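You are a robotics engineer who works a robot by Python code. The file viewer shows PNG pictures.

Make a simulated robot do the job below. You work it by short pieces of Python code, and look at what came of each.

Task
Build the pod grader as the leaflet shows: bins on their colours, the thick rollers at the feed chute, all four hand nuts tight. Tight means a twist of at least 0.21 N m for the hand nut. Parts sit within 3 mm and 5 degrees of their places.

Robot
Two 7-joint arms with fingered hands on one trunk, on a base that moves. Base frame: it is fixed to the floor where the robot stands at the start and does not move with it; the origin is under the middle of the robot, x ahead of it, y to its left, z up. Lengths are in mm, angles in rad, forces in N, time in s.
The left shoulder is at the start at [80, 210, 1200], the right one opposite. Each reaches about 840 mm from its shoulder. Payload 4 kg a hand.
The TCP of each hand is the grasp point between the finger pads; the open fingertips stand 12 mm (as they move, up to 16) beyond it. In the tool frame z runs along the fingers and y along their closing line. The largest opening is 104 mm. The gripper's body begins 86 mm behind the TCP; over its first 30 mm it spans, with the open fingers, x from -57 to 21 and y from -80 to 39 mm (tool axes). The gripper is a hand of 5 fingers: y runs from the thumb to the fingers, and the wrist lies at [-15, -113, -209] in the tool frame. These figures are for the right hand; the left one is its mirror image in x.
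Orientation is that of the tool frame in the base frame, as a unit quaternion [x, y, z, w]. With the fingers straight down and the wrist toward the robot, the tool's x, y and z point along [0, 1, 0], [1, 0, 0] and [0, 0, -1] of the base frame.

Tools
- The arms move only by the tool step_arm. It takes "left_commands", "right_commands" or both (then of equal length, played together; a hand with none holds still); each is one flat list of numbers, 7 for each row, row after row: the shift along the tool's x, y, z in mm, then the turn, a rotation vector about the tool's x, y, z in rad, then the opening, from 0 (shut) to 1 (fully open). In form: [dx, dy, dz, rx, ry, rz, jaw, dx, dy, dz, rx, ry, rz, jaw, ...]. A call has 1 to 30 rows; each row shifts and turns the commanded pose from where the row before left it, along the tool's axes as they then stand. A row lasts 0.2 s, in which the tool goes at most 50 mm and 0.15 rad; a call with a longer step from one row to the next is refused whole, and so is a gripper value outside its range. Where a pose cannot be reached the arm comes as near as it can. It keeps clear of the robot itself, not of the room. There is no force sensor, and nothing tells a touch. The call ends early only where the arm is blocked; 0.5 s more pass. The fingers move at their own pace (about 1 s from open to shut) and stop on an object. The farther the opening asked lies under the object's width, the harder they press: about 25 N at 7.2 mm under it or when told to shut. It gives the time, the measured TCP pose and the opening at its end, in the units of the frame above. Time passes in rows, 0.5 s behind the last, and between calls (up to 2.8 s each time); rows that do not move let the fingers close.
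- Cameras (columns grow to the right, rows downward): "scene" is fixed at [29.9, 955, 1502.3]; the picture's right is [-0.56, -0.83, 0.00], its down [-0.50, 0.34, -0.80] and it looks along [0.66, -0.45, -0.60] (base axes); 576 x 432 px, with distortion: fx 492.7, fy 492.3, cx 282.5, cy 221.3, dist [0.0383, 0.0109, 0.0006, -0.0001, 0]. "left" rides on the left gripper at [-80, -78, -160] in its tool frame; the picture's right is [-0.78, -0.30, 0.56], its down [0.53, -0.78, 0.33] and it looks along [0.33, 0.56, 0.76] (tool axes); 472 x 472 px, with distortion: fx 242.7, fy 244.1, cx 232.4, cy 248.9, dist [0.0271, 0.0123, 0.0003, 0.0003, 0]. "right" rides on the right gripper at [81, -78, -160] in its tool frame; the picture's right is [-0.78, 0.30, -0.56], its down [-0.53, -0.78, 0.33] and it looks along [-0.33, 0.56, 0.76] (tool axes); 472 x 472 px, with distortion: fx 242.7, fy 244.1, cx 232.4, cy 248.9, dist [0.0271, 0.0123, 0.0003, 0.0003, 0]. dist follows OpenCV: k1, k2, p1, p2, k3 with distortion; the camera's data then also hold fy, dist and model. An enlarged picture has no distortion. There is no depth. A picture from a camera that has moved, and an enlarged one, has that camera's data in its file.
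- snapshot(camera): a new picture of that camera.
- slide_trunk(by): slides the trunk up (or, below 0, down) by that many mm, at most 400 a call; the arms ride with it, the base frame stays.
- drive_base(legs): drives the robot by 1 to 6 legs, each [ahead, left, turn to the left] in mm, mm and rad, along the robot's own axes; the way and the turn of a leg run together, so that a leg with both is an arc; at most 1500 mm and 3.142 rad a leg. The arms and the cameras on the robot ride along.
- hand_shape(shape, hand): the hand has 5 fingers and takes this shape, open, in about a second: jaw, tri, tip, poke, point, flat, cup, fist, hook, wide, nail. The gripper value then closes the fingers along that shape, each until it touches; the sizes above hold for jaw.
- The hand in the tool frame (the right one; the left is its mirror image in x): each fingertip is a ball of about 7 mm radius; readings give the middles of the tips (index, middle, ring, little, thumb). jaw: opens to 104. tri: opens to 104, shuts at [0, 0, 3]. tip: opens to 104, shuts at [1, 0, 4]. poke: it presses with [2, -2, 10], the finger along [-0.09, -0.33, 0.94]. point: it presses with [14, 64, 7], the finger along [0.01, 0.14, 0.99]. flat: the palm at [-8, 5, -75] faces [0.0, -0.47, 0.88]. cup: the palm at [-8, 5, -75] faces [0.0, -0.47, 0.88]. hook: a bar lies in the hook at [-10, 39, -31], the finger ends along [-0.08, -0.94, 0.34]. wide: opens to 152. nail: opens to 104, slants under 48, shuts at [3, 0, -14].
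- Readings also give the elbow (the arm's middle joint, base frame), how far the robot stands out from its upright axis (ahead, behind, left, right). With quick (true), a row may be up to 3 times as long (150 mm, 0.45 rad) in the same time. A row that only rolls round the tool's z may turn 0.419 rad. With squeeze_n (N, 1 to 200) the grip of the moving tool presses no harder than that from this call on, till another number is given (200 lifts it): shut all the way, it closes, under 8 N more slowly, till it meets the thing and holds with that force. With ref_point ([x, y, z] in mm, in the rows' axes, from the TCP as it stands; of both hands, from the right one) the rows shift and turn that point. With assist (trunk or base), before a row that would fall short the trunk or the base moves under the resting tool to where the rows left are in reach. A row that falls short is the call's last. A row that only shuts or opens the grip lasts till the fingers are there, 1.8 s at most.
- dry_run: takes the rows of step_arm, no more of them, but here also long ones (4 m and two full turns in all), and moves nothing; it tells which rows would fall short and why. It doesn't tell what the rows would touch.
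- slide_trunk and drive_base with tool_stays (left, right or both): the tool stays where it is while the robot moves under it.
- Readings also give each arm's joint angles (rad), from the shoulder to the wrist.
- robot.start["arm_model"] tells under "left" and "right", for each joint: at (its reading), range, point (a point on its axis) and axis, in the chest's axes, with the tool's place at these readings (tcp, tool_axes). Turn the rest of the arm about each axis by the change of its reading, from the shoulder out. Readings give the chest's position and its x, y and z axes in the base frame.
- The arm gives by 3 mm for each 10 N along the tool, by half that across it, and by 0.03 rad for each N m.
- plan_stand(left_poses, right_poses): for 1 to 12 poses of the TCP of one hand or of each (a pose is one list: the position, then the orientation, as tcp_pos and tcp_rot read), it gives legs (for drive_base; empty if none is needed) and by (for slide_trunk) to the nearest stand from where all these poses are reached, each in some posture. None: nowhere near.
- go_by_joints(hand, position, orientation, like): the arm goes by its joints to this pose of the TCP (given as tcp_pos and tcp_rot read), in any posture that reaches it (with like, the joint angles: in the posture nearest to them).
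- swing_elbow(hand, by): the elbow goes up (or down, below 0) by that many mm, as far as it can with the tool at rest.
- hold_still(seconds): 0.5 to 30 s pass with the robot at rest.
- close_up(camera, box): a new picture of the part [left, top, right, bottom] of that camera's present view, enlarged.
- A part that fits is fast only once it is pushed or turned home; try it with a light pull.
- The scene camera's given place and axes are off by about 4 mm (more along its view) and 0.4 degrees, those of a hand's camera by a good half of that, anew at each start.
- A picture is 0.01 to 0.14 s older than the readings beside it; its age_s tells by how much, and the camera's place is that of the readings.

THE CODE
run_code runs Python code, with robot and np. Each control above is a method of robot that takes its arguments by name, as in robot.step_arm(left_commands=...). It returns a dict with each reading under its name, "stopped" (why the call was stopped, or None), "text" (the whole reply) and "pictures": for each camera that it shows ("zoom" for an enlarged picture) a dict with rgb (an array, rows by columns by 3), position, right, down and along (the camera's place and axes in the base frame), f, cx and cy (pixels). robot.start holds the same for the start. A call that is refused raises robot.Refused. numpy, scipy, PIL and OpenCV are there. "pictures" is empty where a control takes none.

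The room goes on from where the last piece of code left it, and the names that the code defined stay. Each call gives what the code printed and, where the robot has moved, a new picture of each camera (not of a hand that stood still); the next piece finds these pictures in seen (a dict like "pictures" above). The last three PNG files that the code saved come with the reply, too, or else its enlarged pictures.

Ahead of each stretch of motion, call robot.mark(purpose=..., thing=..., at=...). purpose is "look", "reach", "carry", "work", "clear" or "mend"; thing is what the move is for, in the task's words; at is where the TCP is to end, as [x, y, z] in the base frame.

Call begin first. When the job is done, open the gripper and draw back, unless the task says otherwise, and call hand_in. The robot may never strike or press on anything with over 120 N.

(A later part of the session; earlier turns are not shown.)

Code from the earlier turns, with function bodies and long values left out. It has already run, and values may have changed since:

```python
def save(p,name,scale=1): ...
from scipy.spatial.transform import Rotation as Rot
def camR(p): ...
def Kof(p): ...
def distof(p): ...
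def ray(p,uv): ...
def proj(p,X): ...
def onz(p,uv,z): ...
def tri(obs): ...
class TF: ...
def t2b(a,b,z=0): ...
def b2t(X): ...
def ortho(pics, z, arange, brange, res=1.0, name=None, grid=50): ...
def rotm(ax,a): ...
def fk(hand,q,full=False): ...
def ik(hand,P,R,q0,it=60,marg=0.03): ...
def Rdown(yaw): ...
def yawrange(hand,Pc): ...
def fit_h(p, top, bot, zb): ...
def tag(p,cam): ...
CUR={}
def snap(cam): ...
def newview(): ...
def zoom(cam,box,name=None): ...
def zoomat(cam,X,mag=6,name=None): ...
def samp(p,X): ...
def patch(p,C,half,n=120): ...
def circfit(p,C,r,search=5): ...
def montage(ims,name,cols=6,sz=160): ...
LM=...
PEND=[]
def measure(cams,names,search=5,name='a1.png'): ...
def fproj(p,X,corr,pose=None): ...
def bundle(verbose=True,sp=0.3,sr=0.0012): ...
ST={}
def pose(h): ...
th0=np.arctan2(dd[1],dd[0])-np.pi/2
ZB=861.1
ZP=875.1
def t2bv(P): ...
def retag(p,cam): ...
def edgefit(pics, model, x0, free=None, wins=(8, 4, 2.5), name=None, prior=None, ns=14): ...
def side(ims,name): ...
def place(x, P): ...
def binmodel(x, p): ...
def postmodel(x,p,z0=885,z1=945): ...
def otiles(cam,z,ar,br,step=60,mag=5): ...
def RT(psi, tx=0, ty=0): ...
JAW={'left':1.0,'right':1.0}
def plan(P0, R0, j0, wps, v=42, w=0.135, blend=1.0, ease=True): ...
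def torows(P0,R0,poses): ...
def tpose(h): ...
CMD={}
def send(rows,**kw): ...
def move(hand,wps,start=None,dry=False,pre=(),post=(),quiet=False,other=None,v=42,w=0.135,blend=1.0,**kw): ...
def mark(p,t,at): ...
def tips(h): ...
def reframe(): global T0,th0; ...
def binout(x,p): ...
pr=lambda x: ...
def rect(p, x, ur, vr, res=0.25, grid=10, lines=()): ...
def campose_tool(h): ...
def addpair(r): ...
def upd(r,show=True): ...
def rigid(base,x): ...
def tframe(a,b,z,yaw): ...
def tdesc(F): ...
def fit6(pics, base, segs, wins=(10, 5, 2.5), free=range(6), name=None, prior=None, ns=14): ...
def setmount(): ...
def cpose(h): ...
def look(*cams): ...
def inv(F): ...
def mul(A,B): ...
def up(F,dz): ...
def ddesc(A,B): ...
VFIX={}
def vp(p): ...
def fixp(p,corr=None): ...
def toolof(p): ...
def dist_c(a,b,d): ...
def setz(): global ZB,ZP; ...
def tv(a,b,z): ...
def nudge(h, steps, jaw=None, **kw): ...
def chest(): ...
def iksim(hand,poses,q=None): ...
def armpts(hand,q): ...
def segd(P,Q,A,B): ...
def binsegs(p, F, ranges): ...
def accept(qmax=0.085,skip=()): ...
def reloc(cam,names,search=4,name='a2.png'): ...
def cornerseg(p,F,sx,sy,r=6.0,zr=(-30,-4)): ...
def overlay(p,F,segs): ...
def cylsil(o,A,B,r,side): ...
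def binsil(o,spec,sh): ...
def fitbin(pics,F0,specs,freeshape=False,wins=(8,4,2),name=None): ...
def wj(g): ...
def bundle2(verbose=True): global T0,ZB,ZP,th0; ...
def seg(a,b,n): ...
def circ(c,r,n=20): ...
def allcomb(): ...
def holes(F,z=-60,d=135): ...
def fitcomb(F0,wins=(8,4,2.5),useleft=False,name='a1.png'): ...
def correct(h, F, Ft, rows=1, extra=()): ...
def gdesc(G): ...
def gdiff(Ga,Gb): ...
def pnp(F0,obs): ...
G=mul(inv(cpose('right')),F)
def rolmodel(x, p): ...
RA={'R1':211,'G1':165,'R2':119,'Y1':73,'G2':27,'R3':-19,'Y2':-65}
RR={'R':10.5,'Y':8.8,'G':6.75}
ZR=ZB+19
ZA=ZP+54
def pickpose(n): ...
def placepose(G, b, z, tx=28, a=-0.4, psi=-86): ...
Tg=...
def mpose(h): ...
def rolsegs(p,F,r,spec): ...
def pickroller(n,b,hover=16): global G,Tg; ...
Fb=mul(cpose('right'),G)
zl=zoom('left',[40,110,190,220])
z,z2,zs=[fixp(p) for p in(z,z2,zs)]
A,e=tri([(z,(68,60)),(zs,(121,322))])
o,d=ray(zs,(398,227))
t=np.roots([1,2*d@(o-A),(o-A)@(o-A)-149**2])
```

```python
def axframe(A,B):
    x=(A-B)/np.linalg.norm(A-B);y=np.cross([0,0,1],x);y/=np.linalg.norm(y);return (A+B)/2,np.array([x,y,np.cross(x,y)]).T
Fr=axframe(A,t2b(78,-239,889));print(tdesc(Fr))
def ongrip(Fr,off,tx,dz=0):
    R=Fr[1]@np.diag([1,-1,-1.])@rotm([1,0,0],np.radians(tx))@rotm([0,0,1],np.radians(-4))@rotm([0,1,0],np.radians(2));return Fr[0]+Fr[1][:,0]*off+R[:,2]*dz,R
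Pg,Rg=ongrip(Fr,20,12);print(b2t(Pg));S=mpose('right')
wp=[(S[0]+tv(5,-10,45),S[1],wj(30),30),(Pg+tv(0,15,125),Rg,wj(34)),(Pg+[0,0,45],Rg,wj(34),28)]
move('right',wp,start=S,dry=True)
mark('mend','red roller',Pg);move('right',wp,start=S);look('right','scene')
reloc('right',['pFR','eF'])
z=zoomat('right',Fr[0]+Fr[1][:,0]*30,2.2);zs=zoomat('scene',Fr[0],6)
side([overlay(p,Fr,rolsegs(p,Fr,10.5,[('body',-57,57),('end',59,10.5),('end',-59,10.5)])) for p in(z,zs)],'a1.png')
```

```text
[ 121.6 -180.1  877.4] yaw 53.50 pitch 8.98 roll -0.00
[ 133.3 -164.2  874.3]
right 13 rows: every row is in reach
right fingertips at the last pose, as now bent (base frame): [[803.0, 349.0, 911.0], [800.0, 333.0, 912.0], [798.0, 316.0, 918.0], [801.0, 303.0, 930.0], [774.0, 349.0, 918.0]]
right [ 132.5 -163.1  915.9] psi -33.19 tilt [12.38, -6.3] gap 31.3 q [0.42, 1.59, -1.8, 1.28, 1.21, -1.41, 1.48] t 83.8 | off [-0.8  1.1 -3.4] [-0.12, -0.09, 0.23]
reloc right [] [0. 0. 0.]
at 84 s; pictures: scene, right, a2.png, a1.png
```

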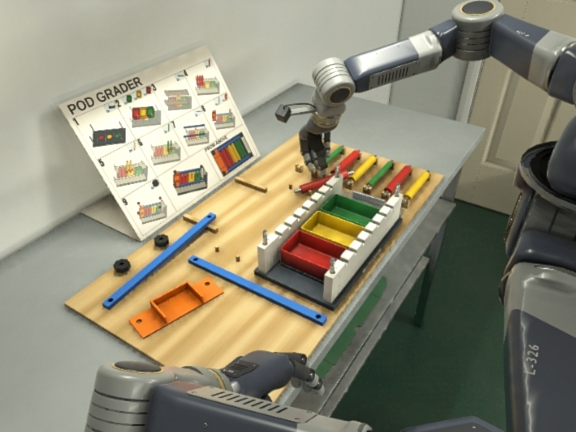

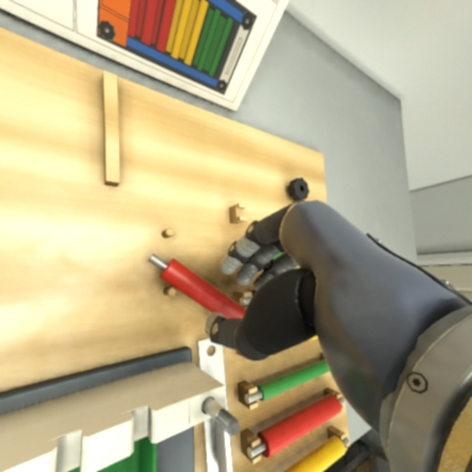

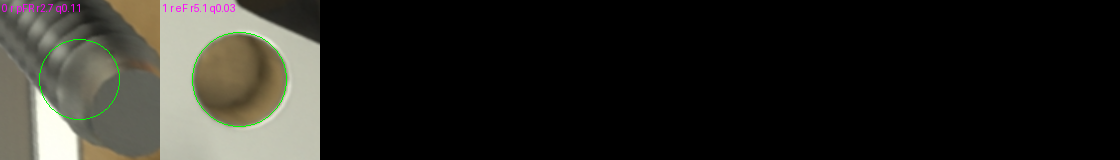

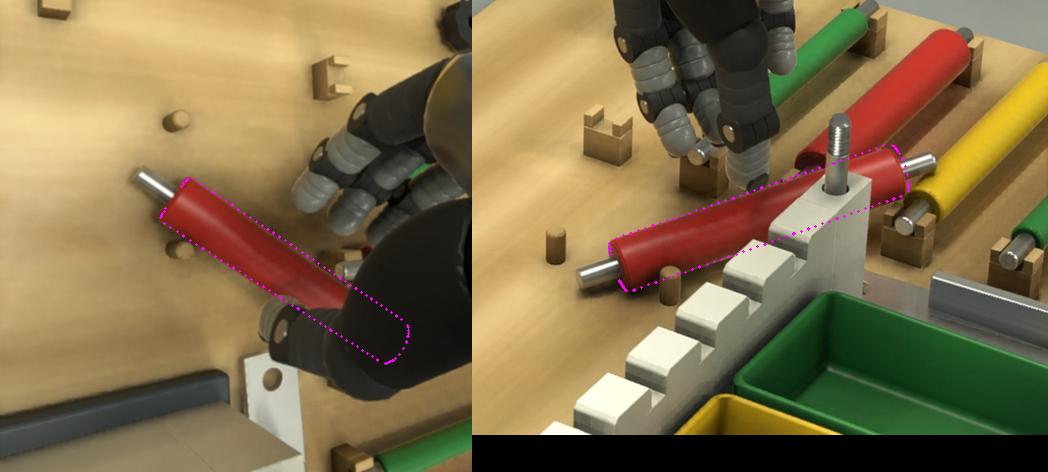

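```python
measure(['scene'],['pFL','pNL','pFR','pNR'],search=1.5,name='a3.png');print([(o['nm'],b2t(o['c']),round(o['q'],2)) for o in PEND]);PEND.clear()
measure(['right'],['pFR','eF'],search=8,name='a2.png');print([(o['nm'],b2t(o['c'])-b2t(LM[o['nm']][0]),round(o['q'],2),o['r']) for o in PEND]);PEND.clear()
def fitrol(pics,F0,r,specs,wins=(12,6,3,2),name='a1.png'):
    F=F0
    for w in(wins[:2],wins[2:]):
        F,q=fit6(pics,F,[rolsegs(p,F,r,s) for p,s in zip(pics,specs)],wins=w,free=[0,1,2,4,5],ns=1,name=name)
    ends=[b2t(F[0]+F[1][:,0]*s*68) for s in(1,-1)];print('roller',b2t(F[0]),'yaw %.2f slope %.2f'%(np.degrees(np.arctan2(F[1][1,0],F[1][0,0])-th0),np.degrees(np.arcsin(F[1][2,0]))),ends,round(q,2));return F
Fr=fitrol([z,zs],Fr,10.5,[[('body',5,57),('axle',62,73),('end',59,10.5)],[('body',15,57),('body',-57,-45),('axle',62,73),('axle',-73,-63),('end',59,10.5),('end',-59,10.5)]])
```

```text
[('pFL', array([ 68.3, 135.1, 962.4]), np.float64(0.03)), ('pNL', array([-67.7, 135. , 962.4]), np.float64(0.04)), ('pFR', array([  67.9, -134.7,  962.4]), np.float64(0.11)), ('pNR', array([ -68. , -134.9,  962.5]), np.float64(0.06))]
[('pFR', array([3.3, 3.8, 0. ]), np.float64(0.16), np.float64(2.80848468221844)), ('eF', array([ 0.7, -0.5,  0. ]), np.float64(0.03), np.float64(5.07780064310899))]
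roller [ 121.9 -179.2  876.7] yaw 54.04 slope -7.41 [array([ 161.5, -124.6,  867.9]), array([  82.3, -233.8,  885.4])] 0.14
at 84 s; pictures: a3.png, a2.png, a1.png
```

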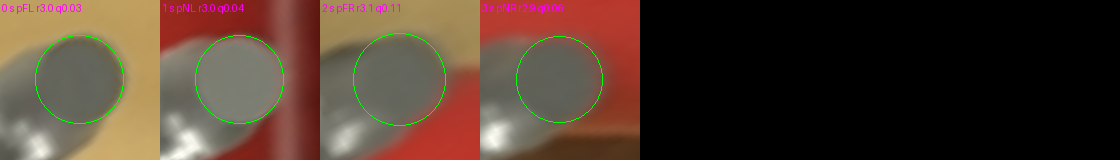

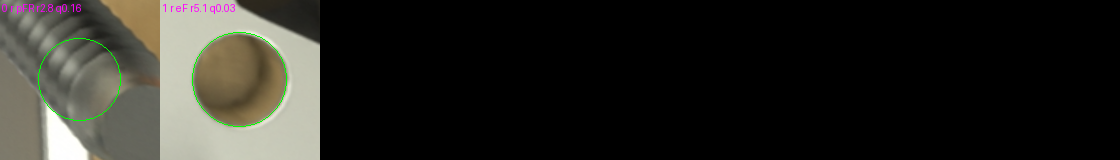

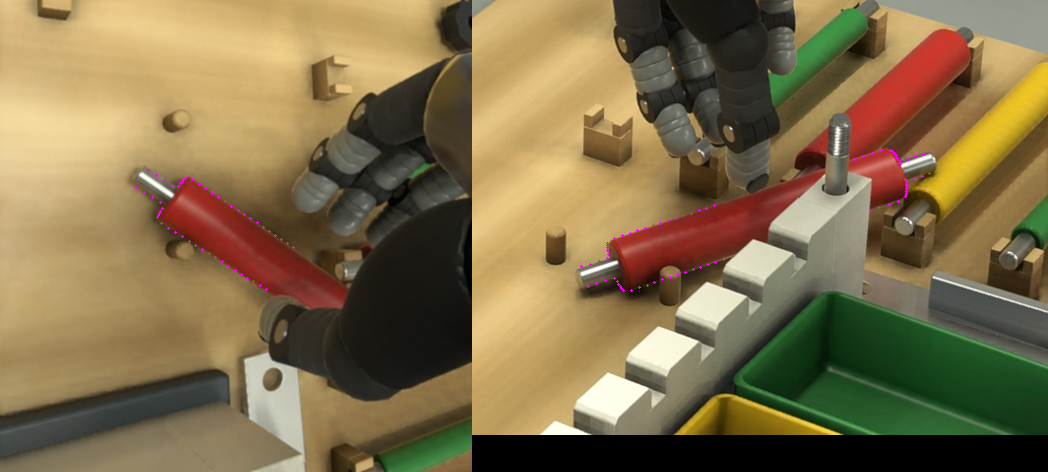

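```python
S=mpose('right');mark('mend','red roller',S[0]+tv(12,-6,12))
move('right',[(S[0]+tv(12,-6,12),S[1],wj(45))],start=S)
r=upd(robot.hand_shape(shape='tri',hand='right'));JAW['right']=1.0;print(tpose('right'));print(tips('right'))
def wj(g): return g/104.
Pg,Rg=ongrip(Fr,6,6);print(b2t(Pg))
move('right',[(Pg+[0,0,40],Rg,wj(34),8)],start=CMD['right']);print(tips('right'));look('right','scene')
side([zoomat('scene',Pg+[0,0,60],5),zoomat('right',Pg+[0,0,30],2)],'a1.png')
```

```text
right [ 146.4 -168.9  927.8] psi -33.19 tilt [12.38, -6.3] gap 41.5 q [0.41, 1.61, -1.77, 1.23, 1.22, -1.42, 1.42] t 84.4 | off [ 1.1  0.4 -0.9] [0.0, 0.03, 0.05]
right [ 144.9 -168.8  928.3] psi -33.21 tilt [12.15, -6.2] gap 95.6 q [0.42, 1.61, -1.77, 1.23, 1.22, -1.42, 1.42] t 85.3
[[  8.8  58.1   3.1]
 [ -9.   59.7   3.9]
 [-25.3  -6.9 -53.1]
 [-37.1  -9.4 -58.5]
 [  0.2 -58.1   2.2]]
[ 125.4 -174.4  875.9]
right [ 124.5 -176.3  915.7] psi -32.24 tilt [6.75, -4.81] gap 34.9 q [0.49, 1.61, -1.84, 1.43, 1.1, -1.37, 1.58] t 87.0 | off [-1.  -1.9 -0.2] [0.2, 0.17, 0.03]
[[  9.   25.3   4.2]
 [ -8.9  24.4   4.4]
 [-26.2  -6.7 -55.5]
 [-35.8  -9.  -61. ]
 [  0.1 -25.7   3. ]]
at 87 s; pictures: scene, right, a1.png
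```

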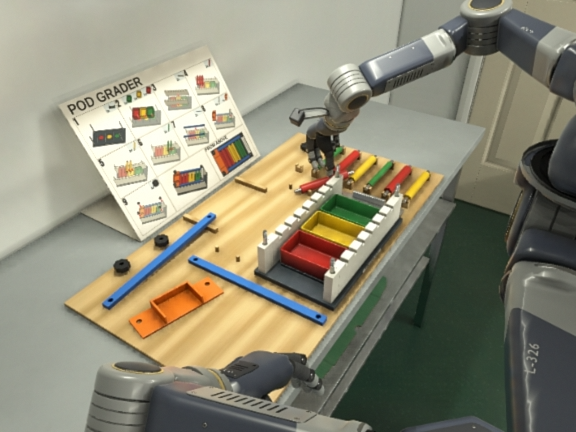

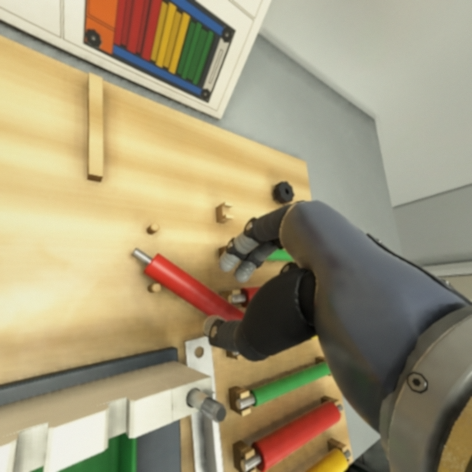

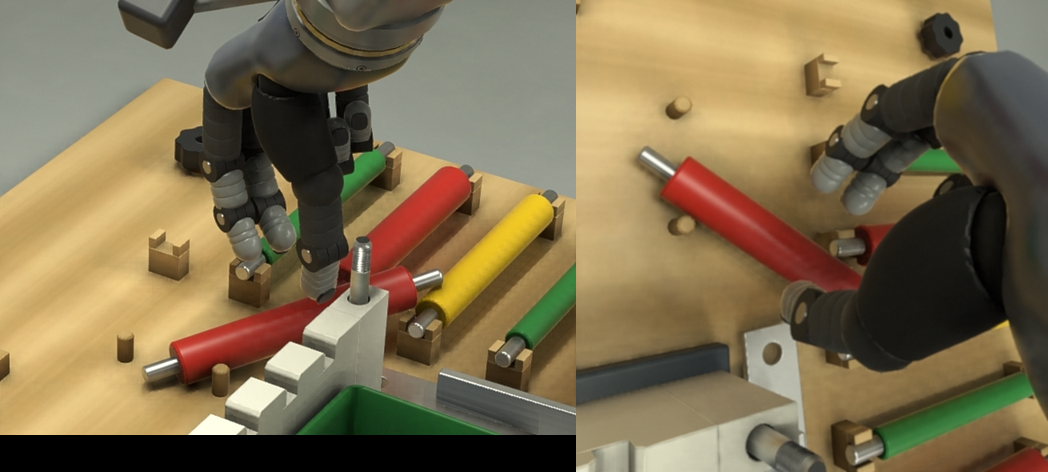

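```python
def ongrip(Fr,off,tx,dz=0):
    R=Fr[1]@np.diag([1,-1,-1.])@rotm([1,0,0],np.radians(tx));return Fr[0]+Fr[1][:,0]*off+R[:,2]*dz,R
Fr=axframe(Fr[0]+Fr[1][:,0],Fr[0]-Fr[1][:,0]);Pg,Rg=ongrip(Fr,3,8,-0.3)
mark('mend','red roller',Pg);move('right',[(Pg+[0,0,22],Rg,wj(33),14),(Pg,Rg,wj(33),12)],start=mpose('right'),post=(0,),squeeze_n=12);print(tips('right'));look('right','scene')
z=zoomat('right',Fr[0]+Fr[1][:,0]*30,2.2);zs=zoomat('scene',Fr[0],6)
F=fitrol([z,zs],Fr,10.5,[[('body',15,57),('axle',62,73),('end',59,10.5)],[('body',25,57),('body',-57,-45),('axle',62,73),('axle',-73,-63),('end',59,10.5),('end',-59,10.5)]])
G=mul(inv(cpose('right')),F);print(G[0],G[1][:,0].round(3).tolist())
```

```text
right [ 123.5 -176.6  876.8] psi -35.72 tilt [7.82, -7.28] gap 13.6 q [0.43, 1.52, -1.88, 1.33, 1.07, -1.39, 1.62] t 89.9 | off [-0.2  0.2  0.2] [-0.2, 0.09, -0.25]
[[  8.1  12.7   3.5]
 [ -8.7  12.4   5.2]
 [-25.6  -6.9 -61.8]
 [-36.4  -7.4 -67.4]
 [  0.2 -15.8   3.5]]
roller [ 121.9 -179.   877. ] yaw 53.19 slope -7.03 [array([ 162.3, -125. ,  868.7]), array([  81.5, -233.1,  885.3])] 0.13
[-3.8  0.6  1.6] [1.0, 0.019, -0.008]
at 90 s; pictures: scene, right, a1.png
```

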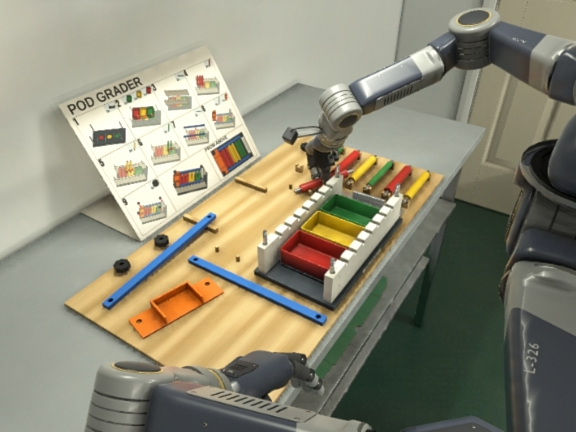

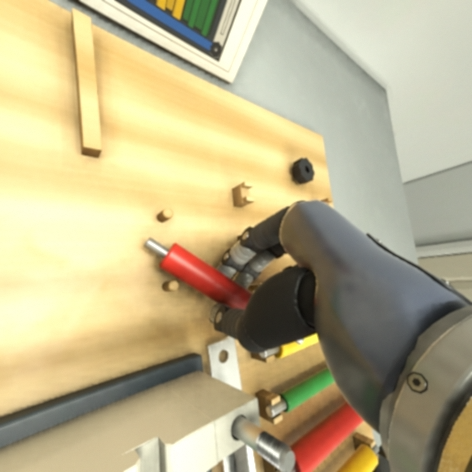

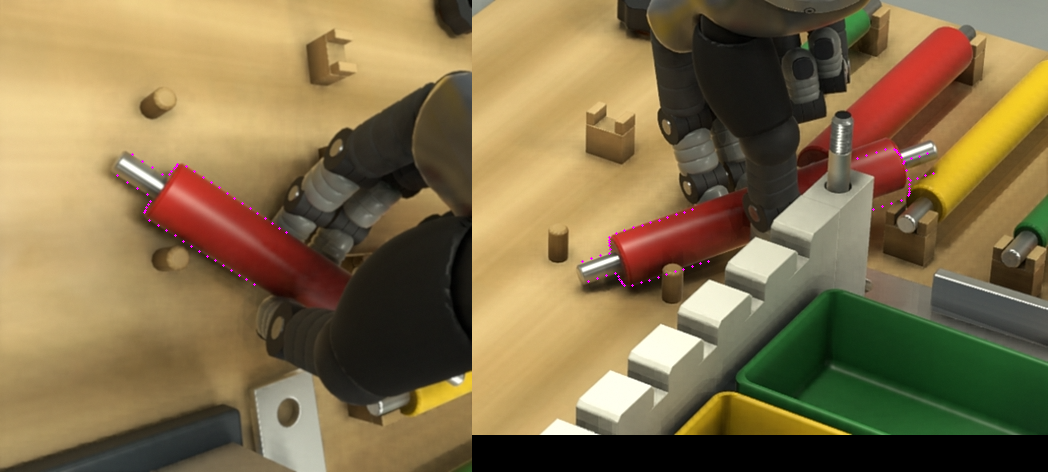

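```python
F0=axframe(t2b(162,-124.5,869.5),t2b(81,-233,889))
F=fitrol([z,zs],F0,10.5,[[('body',15,57),('axle',62,73),('end',59,10.5)],[('body',25,57),('body',-57,-45),('axle',62,73),('axle',-73,-63),('end',59,10.5),('end',-59,10.5)]],wins=(8,5,3,2))
G=mul(inv(cpose('right')),F);print(G[0],G[1][:,0].round(3).tolist())
side([zoomat('right',cpose('right')[0],4),zoomat('scene',cpose('right')[0],6)],'a2.png')
```

```text
roller [ 121.9 -178.1  879.5] yaw 52.74 slope -9.41 [array([ 162.5, -124.7,  868.4]), array([  81.3, -231.5,  890.6])] 0.11
[-3.5 -0.3 -0.9] [0.999, 0.032, 0.032]
at 90 s; pictures: a1.png, a2.png
```

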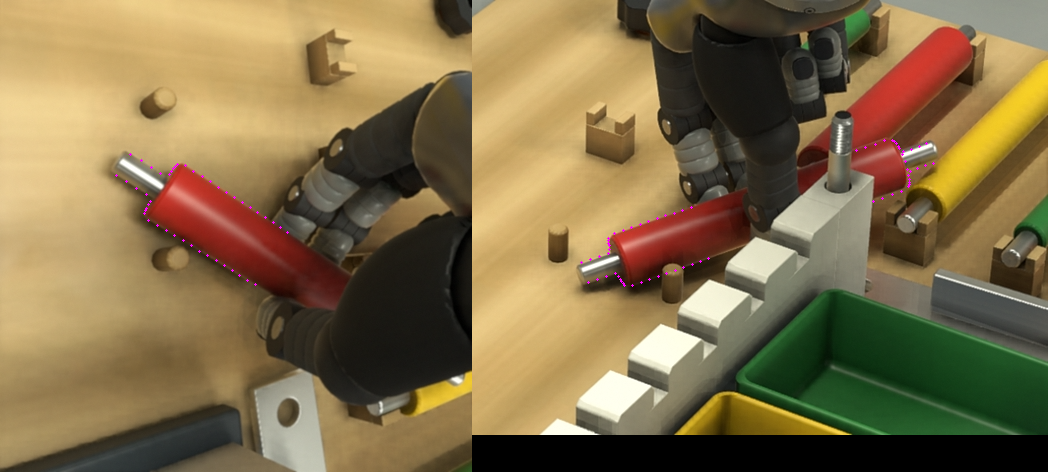

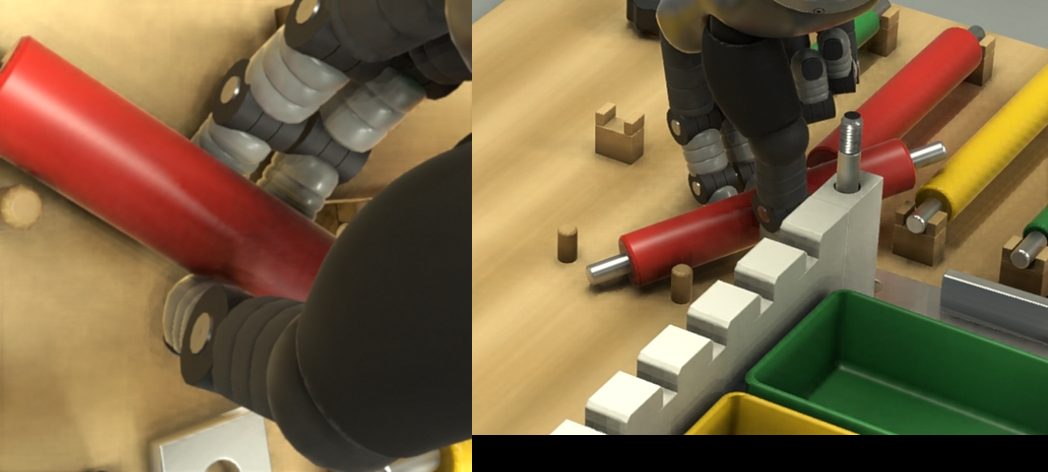

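```python
S=cpose('right');G1=G
mark('carry','red roller',t2b(0,96,930));move('right',[(S[0]+tv(3,-2,25),S[1],0,14),(S[0]+tv(6,0,112),RT(-45,12,0),0,30)],start=S);print(tips('right'));look('right','scene')
Fb=mul(cpose('right'),G);z=zoomat('right',Fb[0]+Fb[1][:,0]*30,2.2);zs=zoomat('scene',Fb[0],6)
SPR=[('body',15,57),('axle',62,73),('end',59,10.5)];SPS=[('body',25,57),('body',-57,-25),('axle',62,73),('axle',-73,-63),('end',59,10.5),('end',-59,10.5)]
F=fitrol([z,zs],Fb,10.5,[SPR,SPS],wins=(16,8,4,2));G=mul(inv(cpose('right')),F);print(G[0],G[1][:,0].round(3).tolist())
```

```text
right [ 130.6 -174.1  990.7] psi -45.37 tilt [11.71, -0.21] gap 13.5 q [0.51, 1.72, -1.68, 1.36, 1.29, -1.53, 1.65] t 91.6 | off [0.6 1.4 0.5] [-0.28, -0.14, 0.4]
[[  9.2  12.6   4.4]
 [ -8.7  12.4   5.2]
 [-25.3  -4.  -66.3]
 [-36.7  -6.1 -72. ]
 [  0.2 -15.8   3.5]]
roller [ 129.1 -177.8  992.1] yaw 43.92 slope -3.47 [array([ 178. , -130.7,  988. ]), array([  80.2, -224.9,  996.2])] 0.15
[-3.1 -0.6 -2.1] [0.998, 0.025, 0.052]
at 92 s; pictures: scene, right, a1.png
```

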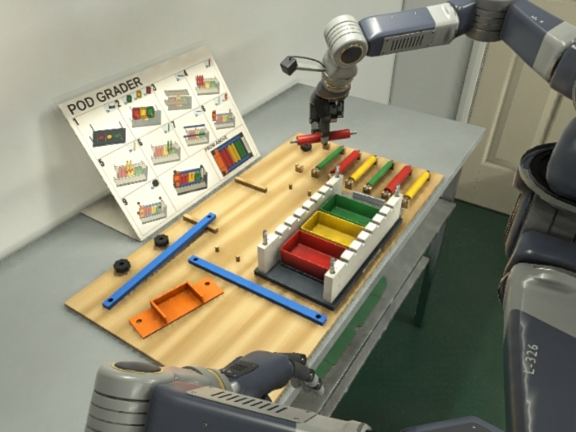

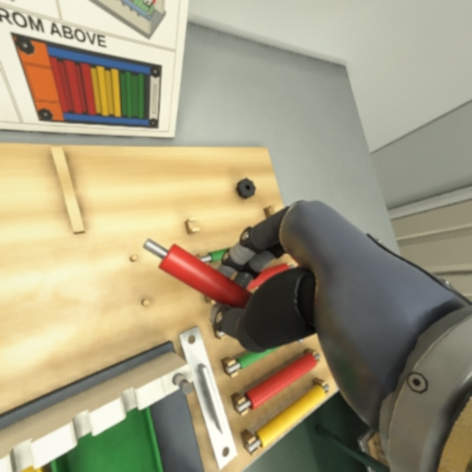

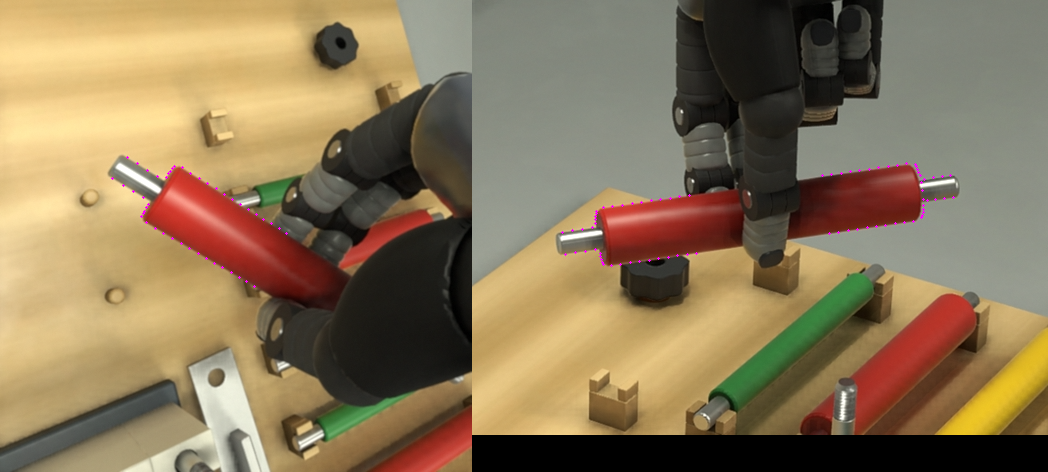

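```python
def placepose(G,b,z,tx=28,a=-0.4,psi=-90):
    R=RT(psi,tx,0);ax=R@G[1][:,0];want=tv(1,0,0)*np.sign(ax@tv(1,0,0));R=Rot.align_vectors([want],[ax])[0].as_matrix()@R
    return t2b(a,b,z)-R@G[0],R
ZA=ZP+54;S=cpose('right');Tg=placepose(G,96,ZA,22)
wp=[(up(Tg,66)[0]+tv(0,-25,0),Tg[1],0),(up(Tg,21)[0],Tg[1],0,18)]
move('right',wp,start=S,dry=True)
mark('carry','red roller',Tg[0]);move('right',wp,start=S);look('right','scene');print(tips('right').tolist())
def seeroller(r,lm=('pFL','pNL','pFR','pNR','b1N'),wins=(14,7,3,2)):
    global G
    reloc('right',list(lm),search=3)
    Fb=mul(cpose('right'),G);z=zoomat('right',Fb[0]+Fb[1][:,0]*35,2.5);zs=zoomat('scene',Fb[0],6)
    F=fitrol([z,zs],Fb,r,[[('body',18,56),('axle',62,73),('end',58.3,r-.3)],[('body',22,56),('body',-56,-22),('axle',62,73),('axle',-73,-63),('end',58.3,r-.3),('end',-58.3,r-.3)]],wins=wins)
    G=mul(inv(cpose('right')),F);print('G',G[0],G[1][:,0].round(3).tolist());return F
F=seeroller(10.5)
```

```text
right 11 rows: every row is in reach
right fingertips at the last pose, as now bent (base frame): [[581.0, 531.0, 938.0], [564.0, 525.0, 937.0], [550.0, 506.0, 1007.0], [538.0, 501.0, 1012.0], [562.0, 552.0, 950.0]]
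right [  0.7  95.5 946.2] psi -90.01 tilt [21.79, 3.4] gap 13.5 q [-0.18, 1.6, -1.66, 1.22, 1.52, -1.74, 2.96] t 94.1 | off [-2.1 -0.8  0.2] [-0.21, 0.21, 0.15]
[[9.2, 12.6, 4.4], [-8.7, 12.4, 5.2], [-25.3, -4.0, -66.3], [-36.7, -6.1, -72.0], [-0.7, -16.2, 3.1]]
reloc right ['pFL', 'pNL', 'pFR', 'pNR', 'b1N'] [-0.2 -0.3 -1. ]
roller [ -1.1  94.9 949.4] yaw 0.31 slope 0.23 [array([ 66.9,  95.3, 949.7]), array([-69.1,  94.5, 949.2])] 0.08
G [-2.4 -0.8 -2.5] [0.998, 0.017, 0.052]
at 94 s; pictures: scene, right, a2.png, a1.png
```

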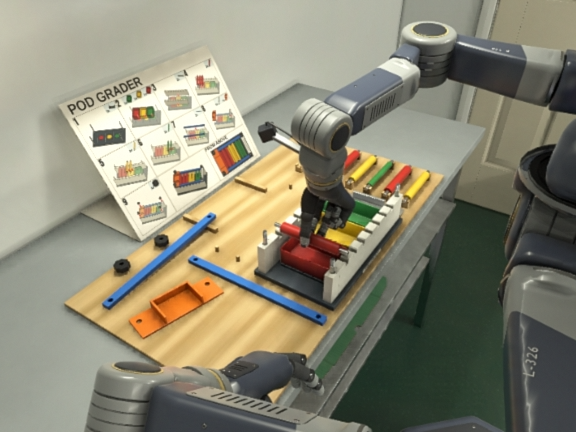

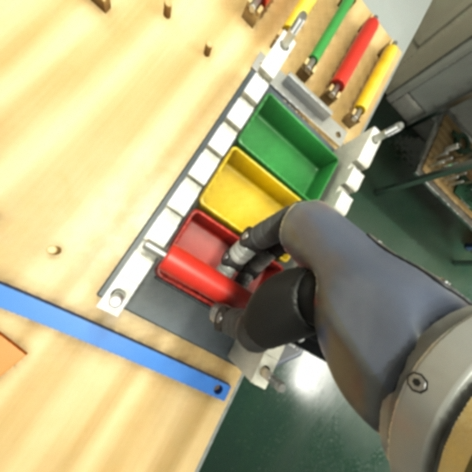

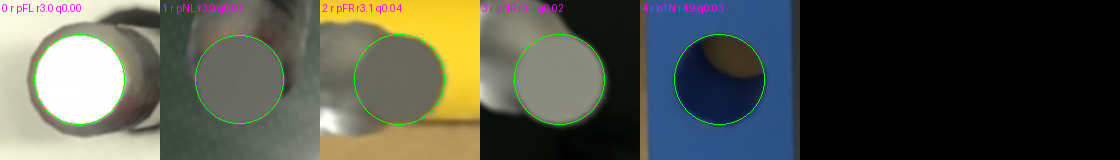

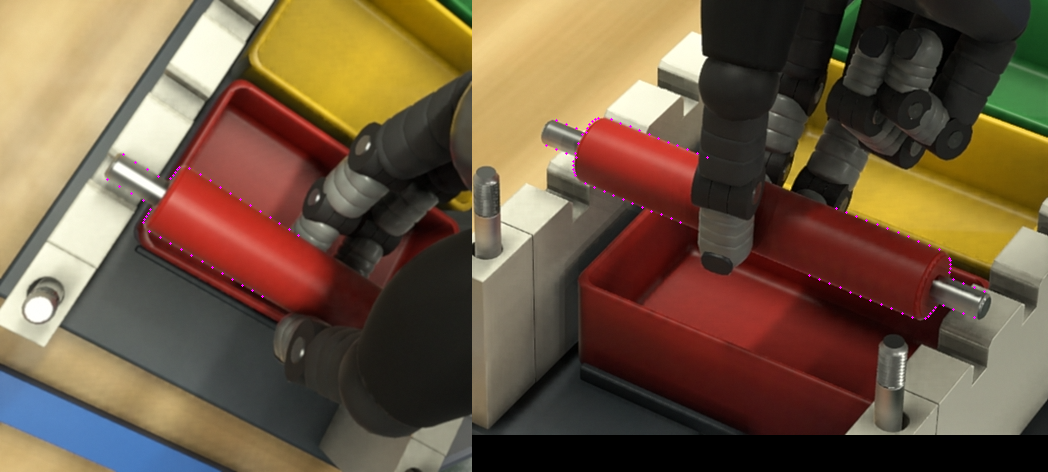

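```python
def lower(F,b,dzend,r,a=-0.4):
    ax=F[1][:,0];want=tv(1,0,0)*np.sign(ax@tv(1,0,0));Rm=Rot.align_vectors([want],[ax])[0].as_matrix()
    z1=ZP+60+r+2;tot=ZA+dzend-z1;n=4
    correct('right',F,(t2b(a,b-0.5,z1),Rm@F[1]),rows=1,extra=[tot*k for k in(.15,.3,.35,.2)])
mark('carry','red roller',Tg[0]);lower(F,96,0.8,10.5);look('right','scene');F=seeroller(10.5,wins=(8,5,3,2));print(ZA)
```

```text
right [  2.9  95.4 926.1] psi -89.90 tilt [21.89, 3.44] gap 13.4 q [-0.19, 1.56, -1.7, 1.2, 1.5, -1.7, 2.95] t 95.5 | off [-0.7 -1.5  1.8]
reloc right ['pFL', 'pNL', 'pNR', 'b1N'] [ 0.  -0.3 -0.6]
roller [  1.5  96.  928.9] yaw 0.55 slope 0.93 [array([ 69.5,  96.6, 930. ]), array([-66.4,  95.4, 927.7])] 0.07
G [-2.2 -1.3 -3. ] [0.999, 0.009, 0.042]
926.9884003776239
at 95 s; pictures: scene, right, a2.png, a1.png
```

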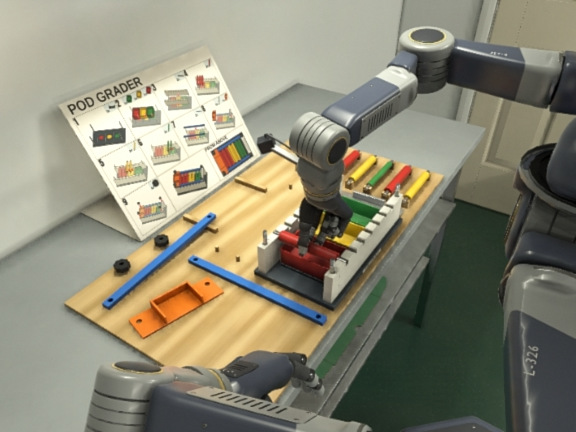

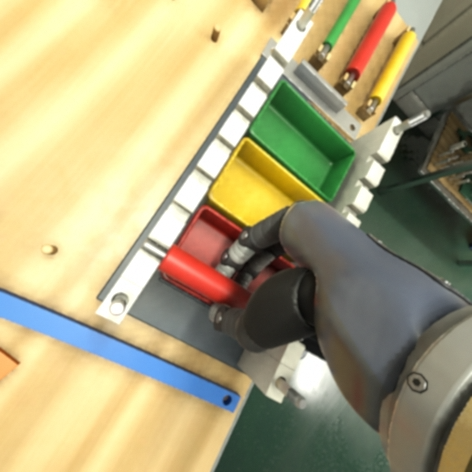

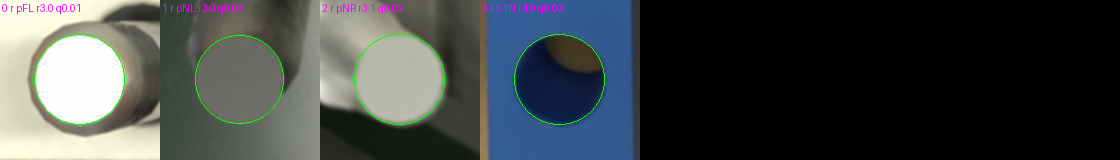

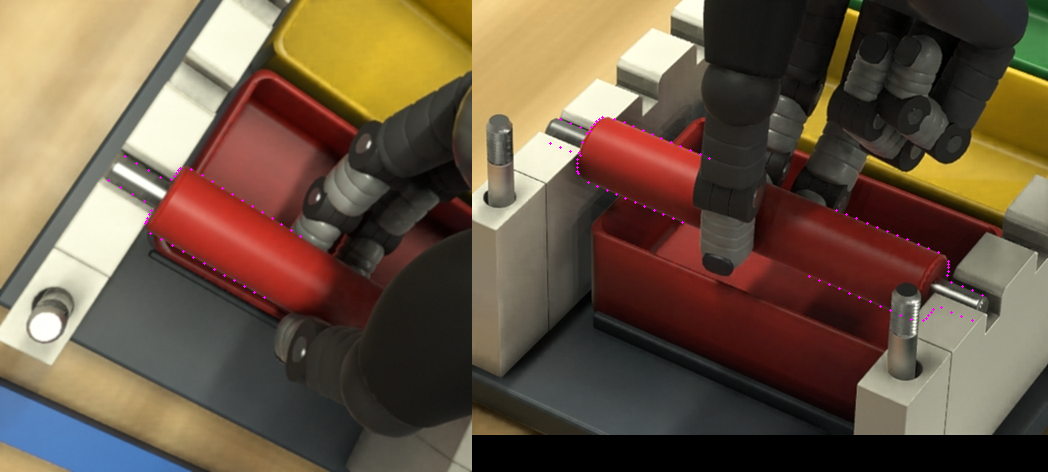

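```python
CN={'R':'red','Y':'yellow','G':'green'}
def pickpose(n,Fr=None):
    C=t2b(RA[n],-279.5,ZB+19) if Fr is None else Fr[0]
    return C+[0,0,{'R':.8,'Y':.5,'G':.3}[n[0]]],RT(0,0,0)
def release_and_next(prev,n,shift=0):
    r=RR[prev[0]];g=2*r+6;P,R=CMD['right'];mark('clear',CN[prev[0]]+' roller',P-R[:,2]*40)
    send({'right':[[0]*6+[wj(g)]] if not shift else [[0,shift*.5,0,0,0,0,wj(g-6)],[0,shift*.5,0,0,0,0,wj(g)],[0]*6+[wj(g)]]});P=P+R[:,1]*shift
    wp=[(P-R[:,2]*28,R,wj(g),16),(P-R[:,2]*45+[0,0,28],R,wj(g))]
    if n:
        Pg,Rg=pickpose(n);j=wj(2*RR[n[0]]+9)
        wp+=[(Pg+tv(-.15*RA[n],45,112),RT(-8,3,0),j),(Pg+[0,0,58],Rg,j,35),(Pg+[0,0,27],Rg,j,20)];mark('reach',CN[n[0]]+' roller',Pg)
    move('right',wp,start=(P,R));look('right','scene')
    if n:
        F0=tframe(RA[n],-279.5,ZB+19,90);r=RR[n[0]];z=zoomat('right',F0[0]+F0[1][:,0]*30,2.2);zs=zoomat('scene',F0[0],6)
        F=fitrol([z,zs],F0,r,[[('body',15,56),('axle',70,74),('end',58.3,r-.3)],[('body',20,56),('body',-56,-35),('end',58.3,r-.3),('end',-58.3,r-.3)]],wins=(8,5,3,2))
        print('hand',b2t(mpose('right')[0]));zoomat('scene',t2b(0,20,925),3.6,'a2.png');return F
nudge('right',[(-1.5,0,-1,0)])
Fr=release_and_next('R1','R2')
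```

```text
right [  0.4  96.5 924.5] psi -90.01 tilt [21.9, 3.42] gap 13.5 q [-0.19, 1.56, -1.7, 1.2, 1.5, -1.7, 2.96] t 96.0 | off [-1.6 -0.4  1.2]
right [ 118.1 -282.4  906.3] psi -0.08 tilt [-0.19, 0.13] gap 27.9 q [1.02, 1.55, -1.84, 1.61, 1.05, -0.79, 0.85] t 102.1 | off [-0.9 -2.9  0.3] [-0.19, 0.13, 0.08]
roller [ 119.5 -280.   877.5] yaw 90.05 slope 0.17 [array([ 119.4, -212. ,  877.7]), array([ 119.5, -348. ,  877.3])] 0.12
hand [ 118.8 -282.4  906.1]
at 102 s; pictures: scene, right, a1.png, a2.png
```

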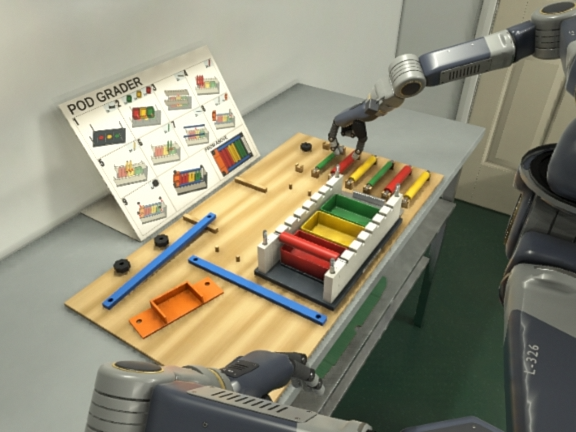

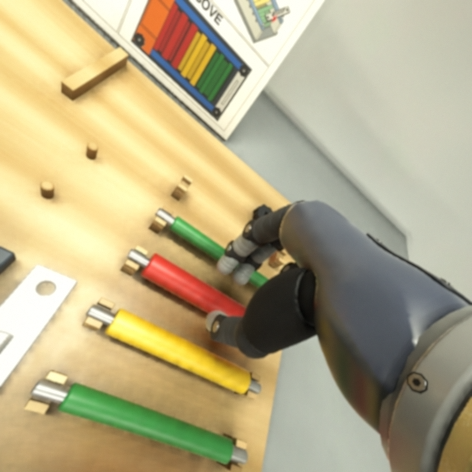

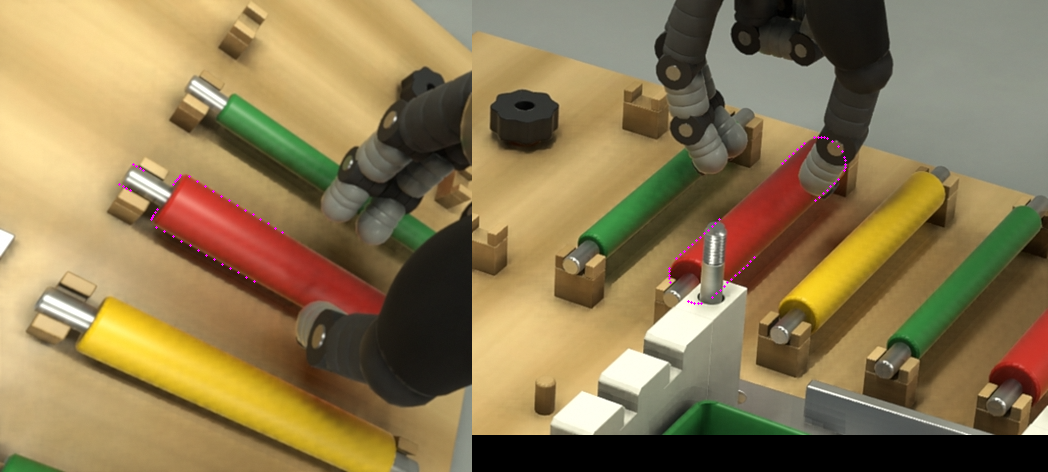

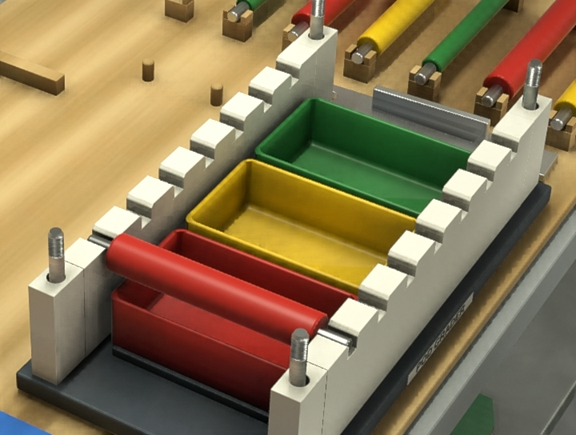

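```python
def pick_and_carry(n,Fr,b,tx):
    global G,Tg
    r=RR[n[0]];Pg,Rg=pickpose(n,Fr);mark('reach',CN[n[0]]+' roller',Pg)
    move('right',[(Pg+[0,0,14],Rg,wj(2*r+9),14),(Pg,Rg,wj(2*r+9),14)],start=mpose('right'),post=(0,),squeeze_n=12,blend=0);print(tips('right')[[0,1,4]].tolist());look('right','scene')
    z=zoomat('right',Fr[0]+Fr[1][:,0]*30,2.2);zs=zoomat('scene',Fr[0],6)
    F=fitrol([z,zs],up(Fr,1.5),r,[[('body',18,56),('end',58.3,r-.3)],[('body',25,56),('end',58.3,r-.3)]],wins=(10,6,3,2),name='a3.png')
    S=cpose('right');G=mul(inv(S),F);print('G',G[0],G[1][:,0].round(3).tolist())
    assert G[0][2]<2.8 and ST['right_finger_gap']>2*r-11 and abs(G[1][2,0])<.1
    Tg=placepose(G,b,ZA,tx)
    wp=[(S[0]+[0,0,40],S[1],0,20),(S[0]+tv(-.1*RA[n],25,112),S[1],0),(up(Tg,66)[0]+tv(0,-15,0),Tg[1],0),(up(Tg,r+10)[0],Tg[1],0,18)]
    mark('carry',CN[n[0]]+' roller',Tg[0]);move('right',wp,start=S);look('right','scene');print(tips('right')[[0,1,4]].tolist())
    return seeroller(r)
F=pick_and_carry('R2',Fr,64,30)
```

```text
right [ 117.7 -279.6  878.2] psi 0.08 tilt [-0.22, 0.29] gap 18.1 q [1.0, 1.48, -1.89, 1.58, 0.96, -0.76, 0.89] t 104.5 | off [-1.8  0.4 -0.1] [-0.22, 0.29, -0.08]
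[[8.0, 15.4, 4.1], [-9.1, 15.1, 3.6], [0.0, -15.5, 2.0]]
roller [ 121.  -280.7  874.7] yaw 91.50 slope 4.45 [array([ 119.3, -212.9,  879.9]), array([ 122.8, -348.4,  869.4])] 0.09
G [-1.3  2.5  4.3] [0.997, -0.026, -0.077]
Traceback (most recent call last):
  File "code93", line 14, in <module>
    F=pick_and_carry('R2',Fr,64,30)
  File "code93", line 9, in pick_and_carry
    assert G[0][2]<2.8 and ST['right_finger_gap']>2*r-11 and abs(G[1][2,0])<.1
           ^^^^^^^^^^^^^^^^^^^^^^^^^^^^^^^^^^^^^^^^^^^^^^^^^^^^^^^^^^^^^^^^^^^
AssertionError
at 105 s; pictures: scene, right, a3.png
```

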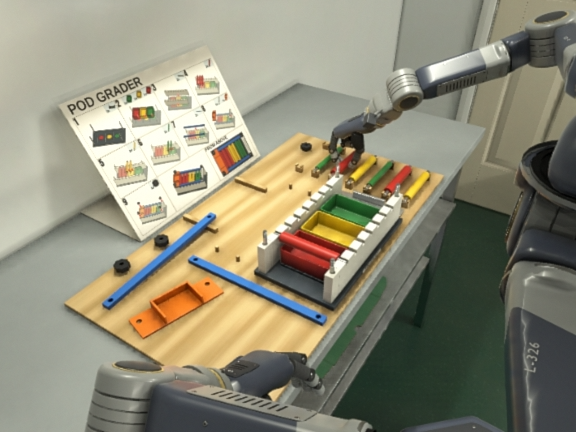

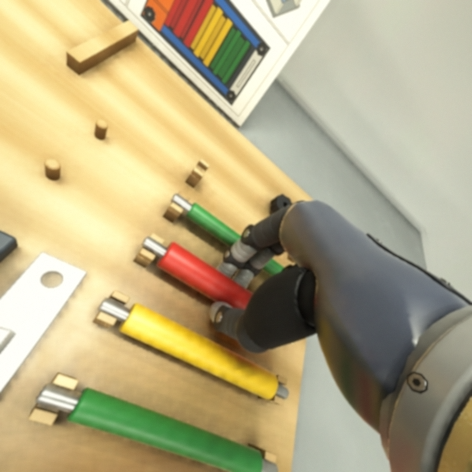

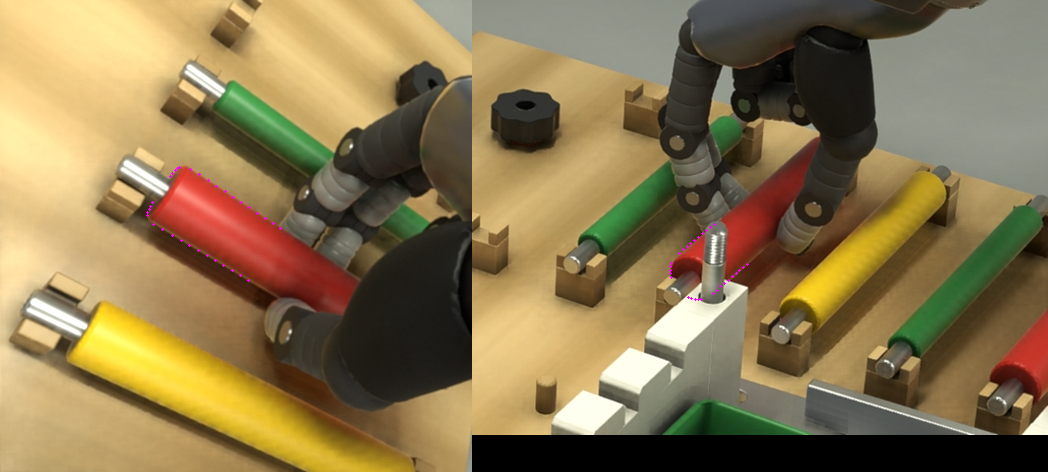

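```python
def fitlevel(Fr,r):
    z=zoomat('right',Fr[0]+Fr[1][:,0]*30,2.2);zs=zoomat('scene',Fr[0],6);F=tframe(*b2t(Fr[0]),90)
    F,q=fit6([z,zs],F,[rolsegs(z,F,r,[('body',18,56),('end',58.3,r-.3)]),rolsegs(zs,F,r,[('body',25,56),('body',-50,-25),('end',58.3,r-.3)])],wins=(8,5,3,2),free=[0,1,2],ns=1,name='a3.png')
    print(b2t(F[0]),q);return F
F=fitlevel(Fr,10.5);S=mpose('right');G=mul(inv(S),F);print(G[0],b2t(S[0]))
```

```text
[ 119.5 -280.4  878.7] 0.15044281937926857
[-1.   1.3 -0.1] [ 118.1 -279.5  878.6]
at 105 s; pictures: a3.png
```

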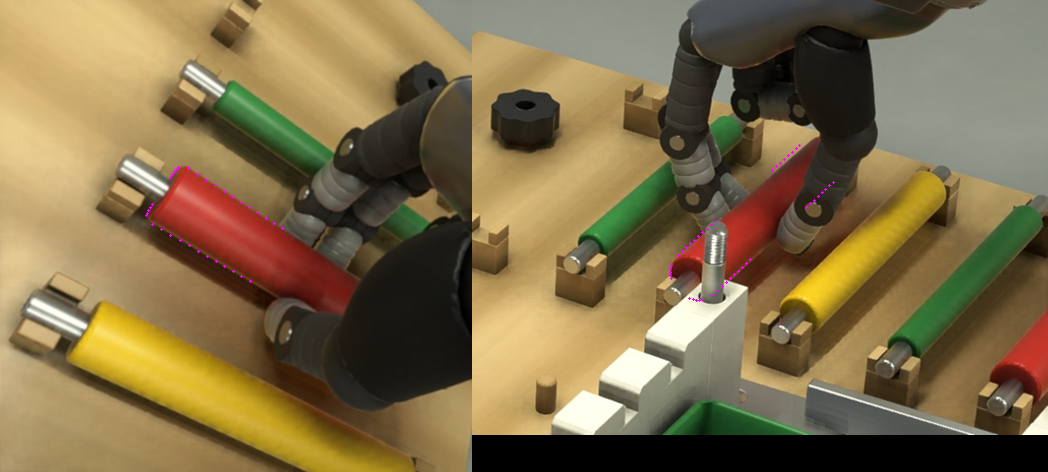

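```python
mark('carry','red roller',t2b(0,64,930));move('right',[(S[0]+[0,0,50],S[1],0,18)],start=S);print(tips('right')[[0,1,4]].tolist());look('right','scene')
Fb=mul(cpose('right'),G);z=zoomat('right',Fb[0]+Fb[1][:,0]*30,2.2);zs=zoomat('scene',Fb[0],6);r=10.5
F=fitrol([z,zs],Fb,r,[[('body',18,56),('axle',62,73),('end',58.3,r-.3)],[('body',20,56),('axle',62,73),('end',58.3,r-.3)]],wins=(16,8,4,2));G=mul(inv(cpose('right')),F);print(G[0],G[1][:,0].round(3).tolist())
```

```text
right [ 117.9 -277.3  926.6] psi -0.08 tilt [-0.29, 0.19] gap 17.5 q [1.02, 1.59, -1.82, 1.63, 1.09, -0.82, 0.85] t 105.8 | off [-0.3  2.2 -2. ] [-0.19, 0.05, 0.11]
[[8.0, 15.4, 4.1], [-9.1, 15.1, 3.6], [0.0, -15.5, 2.0]]
roller [ 118.9 -278.9  927.2] yaw 89.90 slope 0.79 [array([ 119. , -210.9,  928.1]), array([ 118.8, -346.9,  926.2])] 0.09
[-0.9  0.4 -1. ] [1.0, 0.004, -0.013]
at 106 s; pictures: scene, right, a1.png
```

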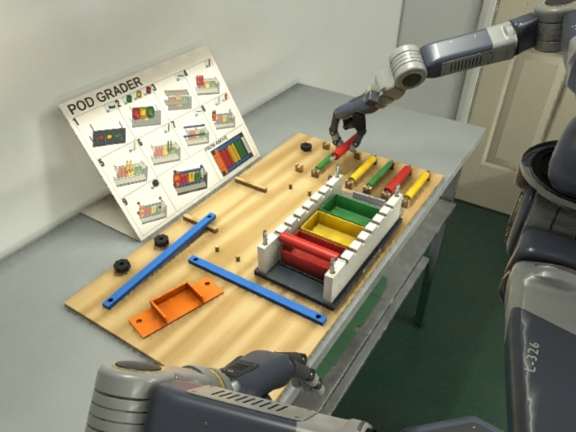

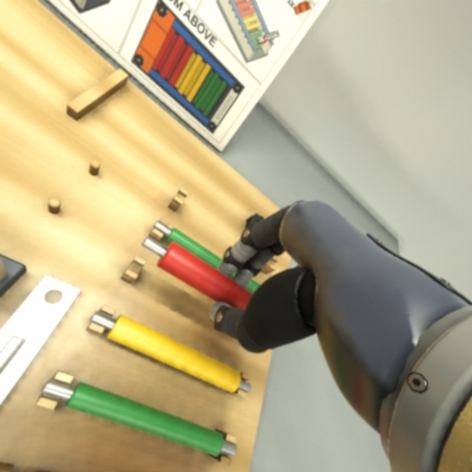

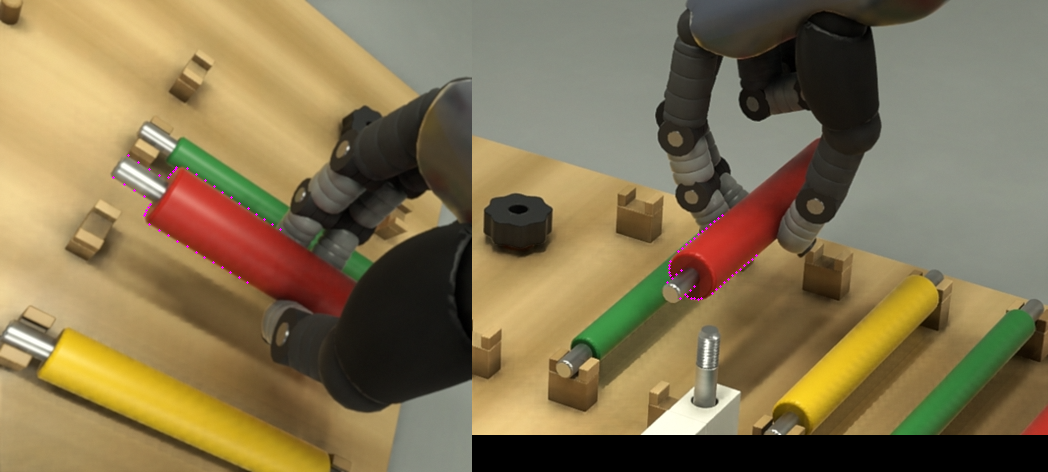

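```python
S=cpose('right');Tg=placepose(G,64,ZA,30)
wp=[(S[0]+tv(-10,20,64),S[1],0,30),(up(Tg,66)[0]+tv(0,-15,0),Tg[1],0),(up(Tg,20.5)[0],Tg[1],0,18)]
move('right',wp,start=S);look('right','scene');print(tips('right')[[0,1,4]].tolist());F=seeroller(10.5)
```

```text
right [  2.9  66.  948.7] psi -89.93 tilt [29.88, -0.53] gap 15.2 q [0.02, 1.57, -1.62, 1.35, 1.56, -1.65, 2.89] t 110.4 | off [2.4 1.1 1.8] [-0.12, 0.21, 0.42]
[[8.0, 13.6, 3.1], [-8.7, 14.8, 4.2], [-1.1, -16.2, 3.2]]
reloc right ['pFL', 'pNL', 'pFR', 'pNR', 'b1N'] [-0.5 -0.1  0.1]
roller [  2.2  65.3 949. ] yaw 2.84 slope 0.61 [array([ 70.1,  68.7, 949.7]), array([-65.7,  62. , 948.3])] 0.14
G [-1.3  0.2  0.1] [0.999, -0.05, 0.004]
at 110 s; pictures: scene, right, a2.png, a1.png
```

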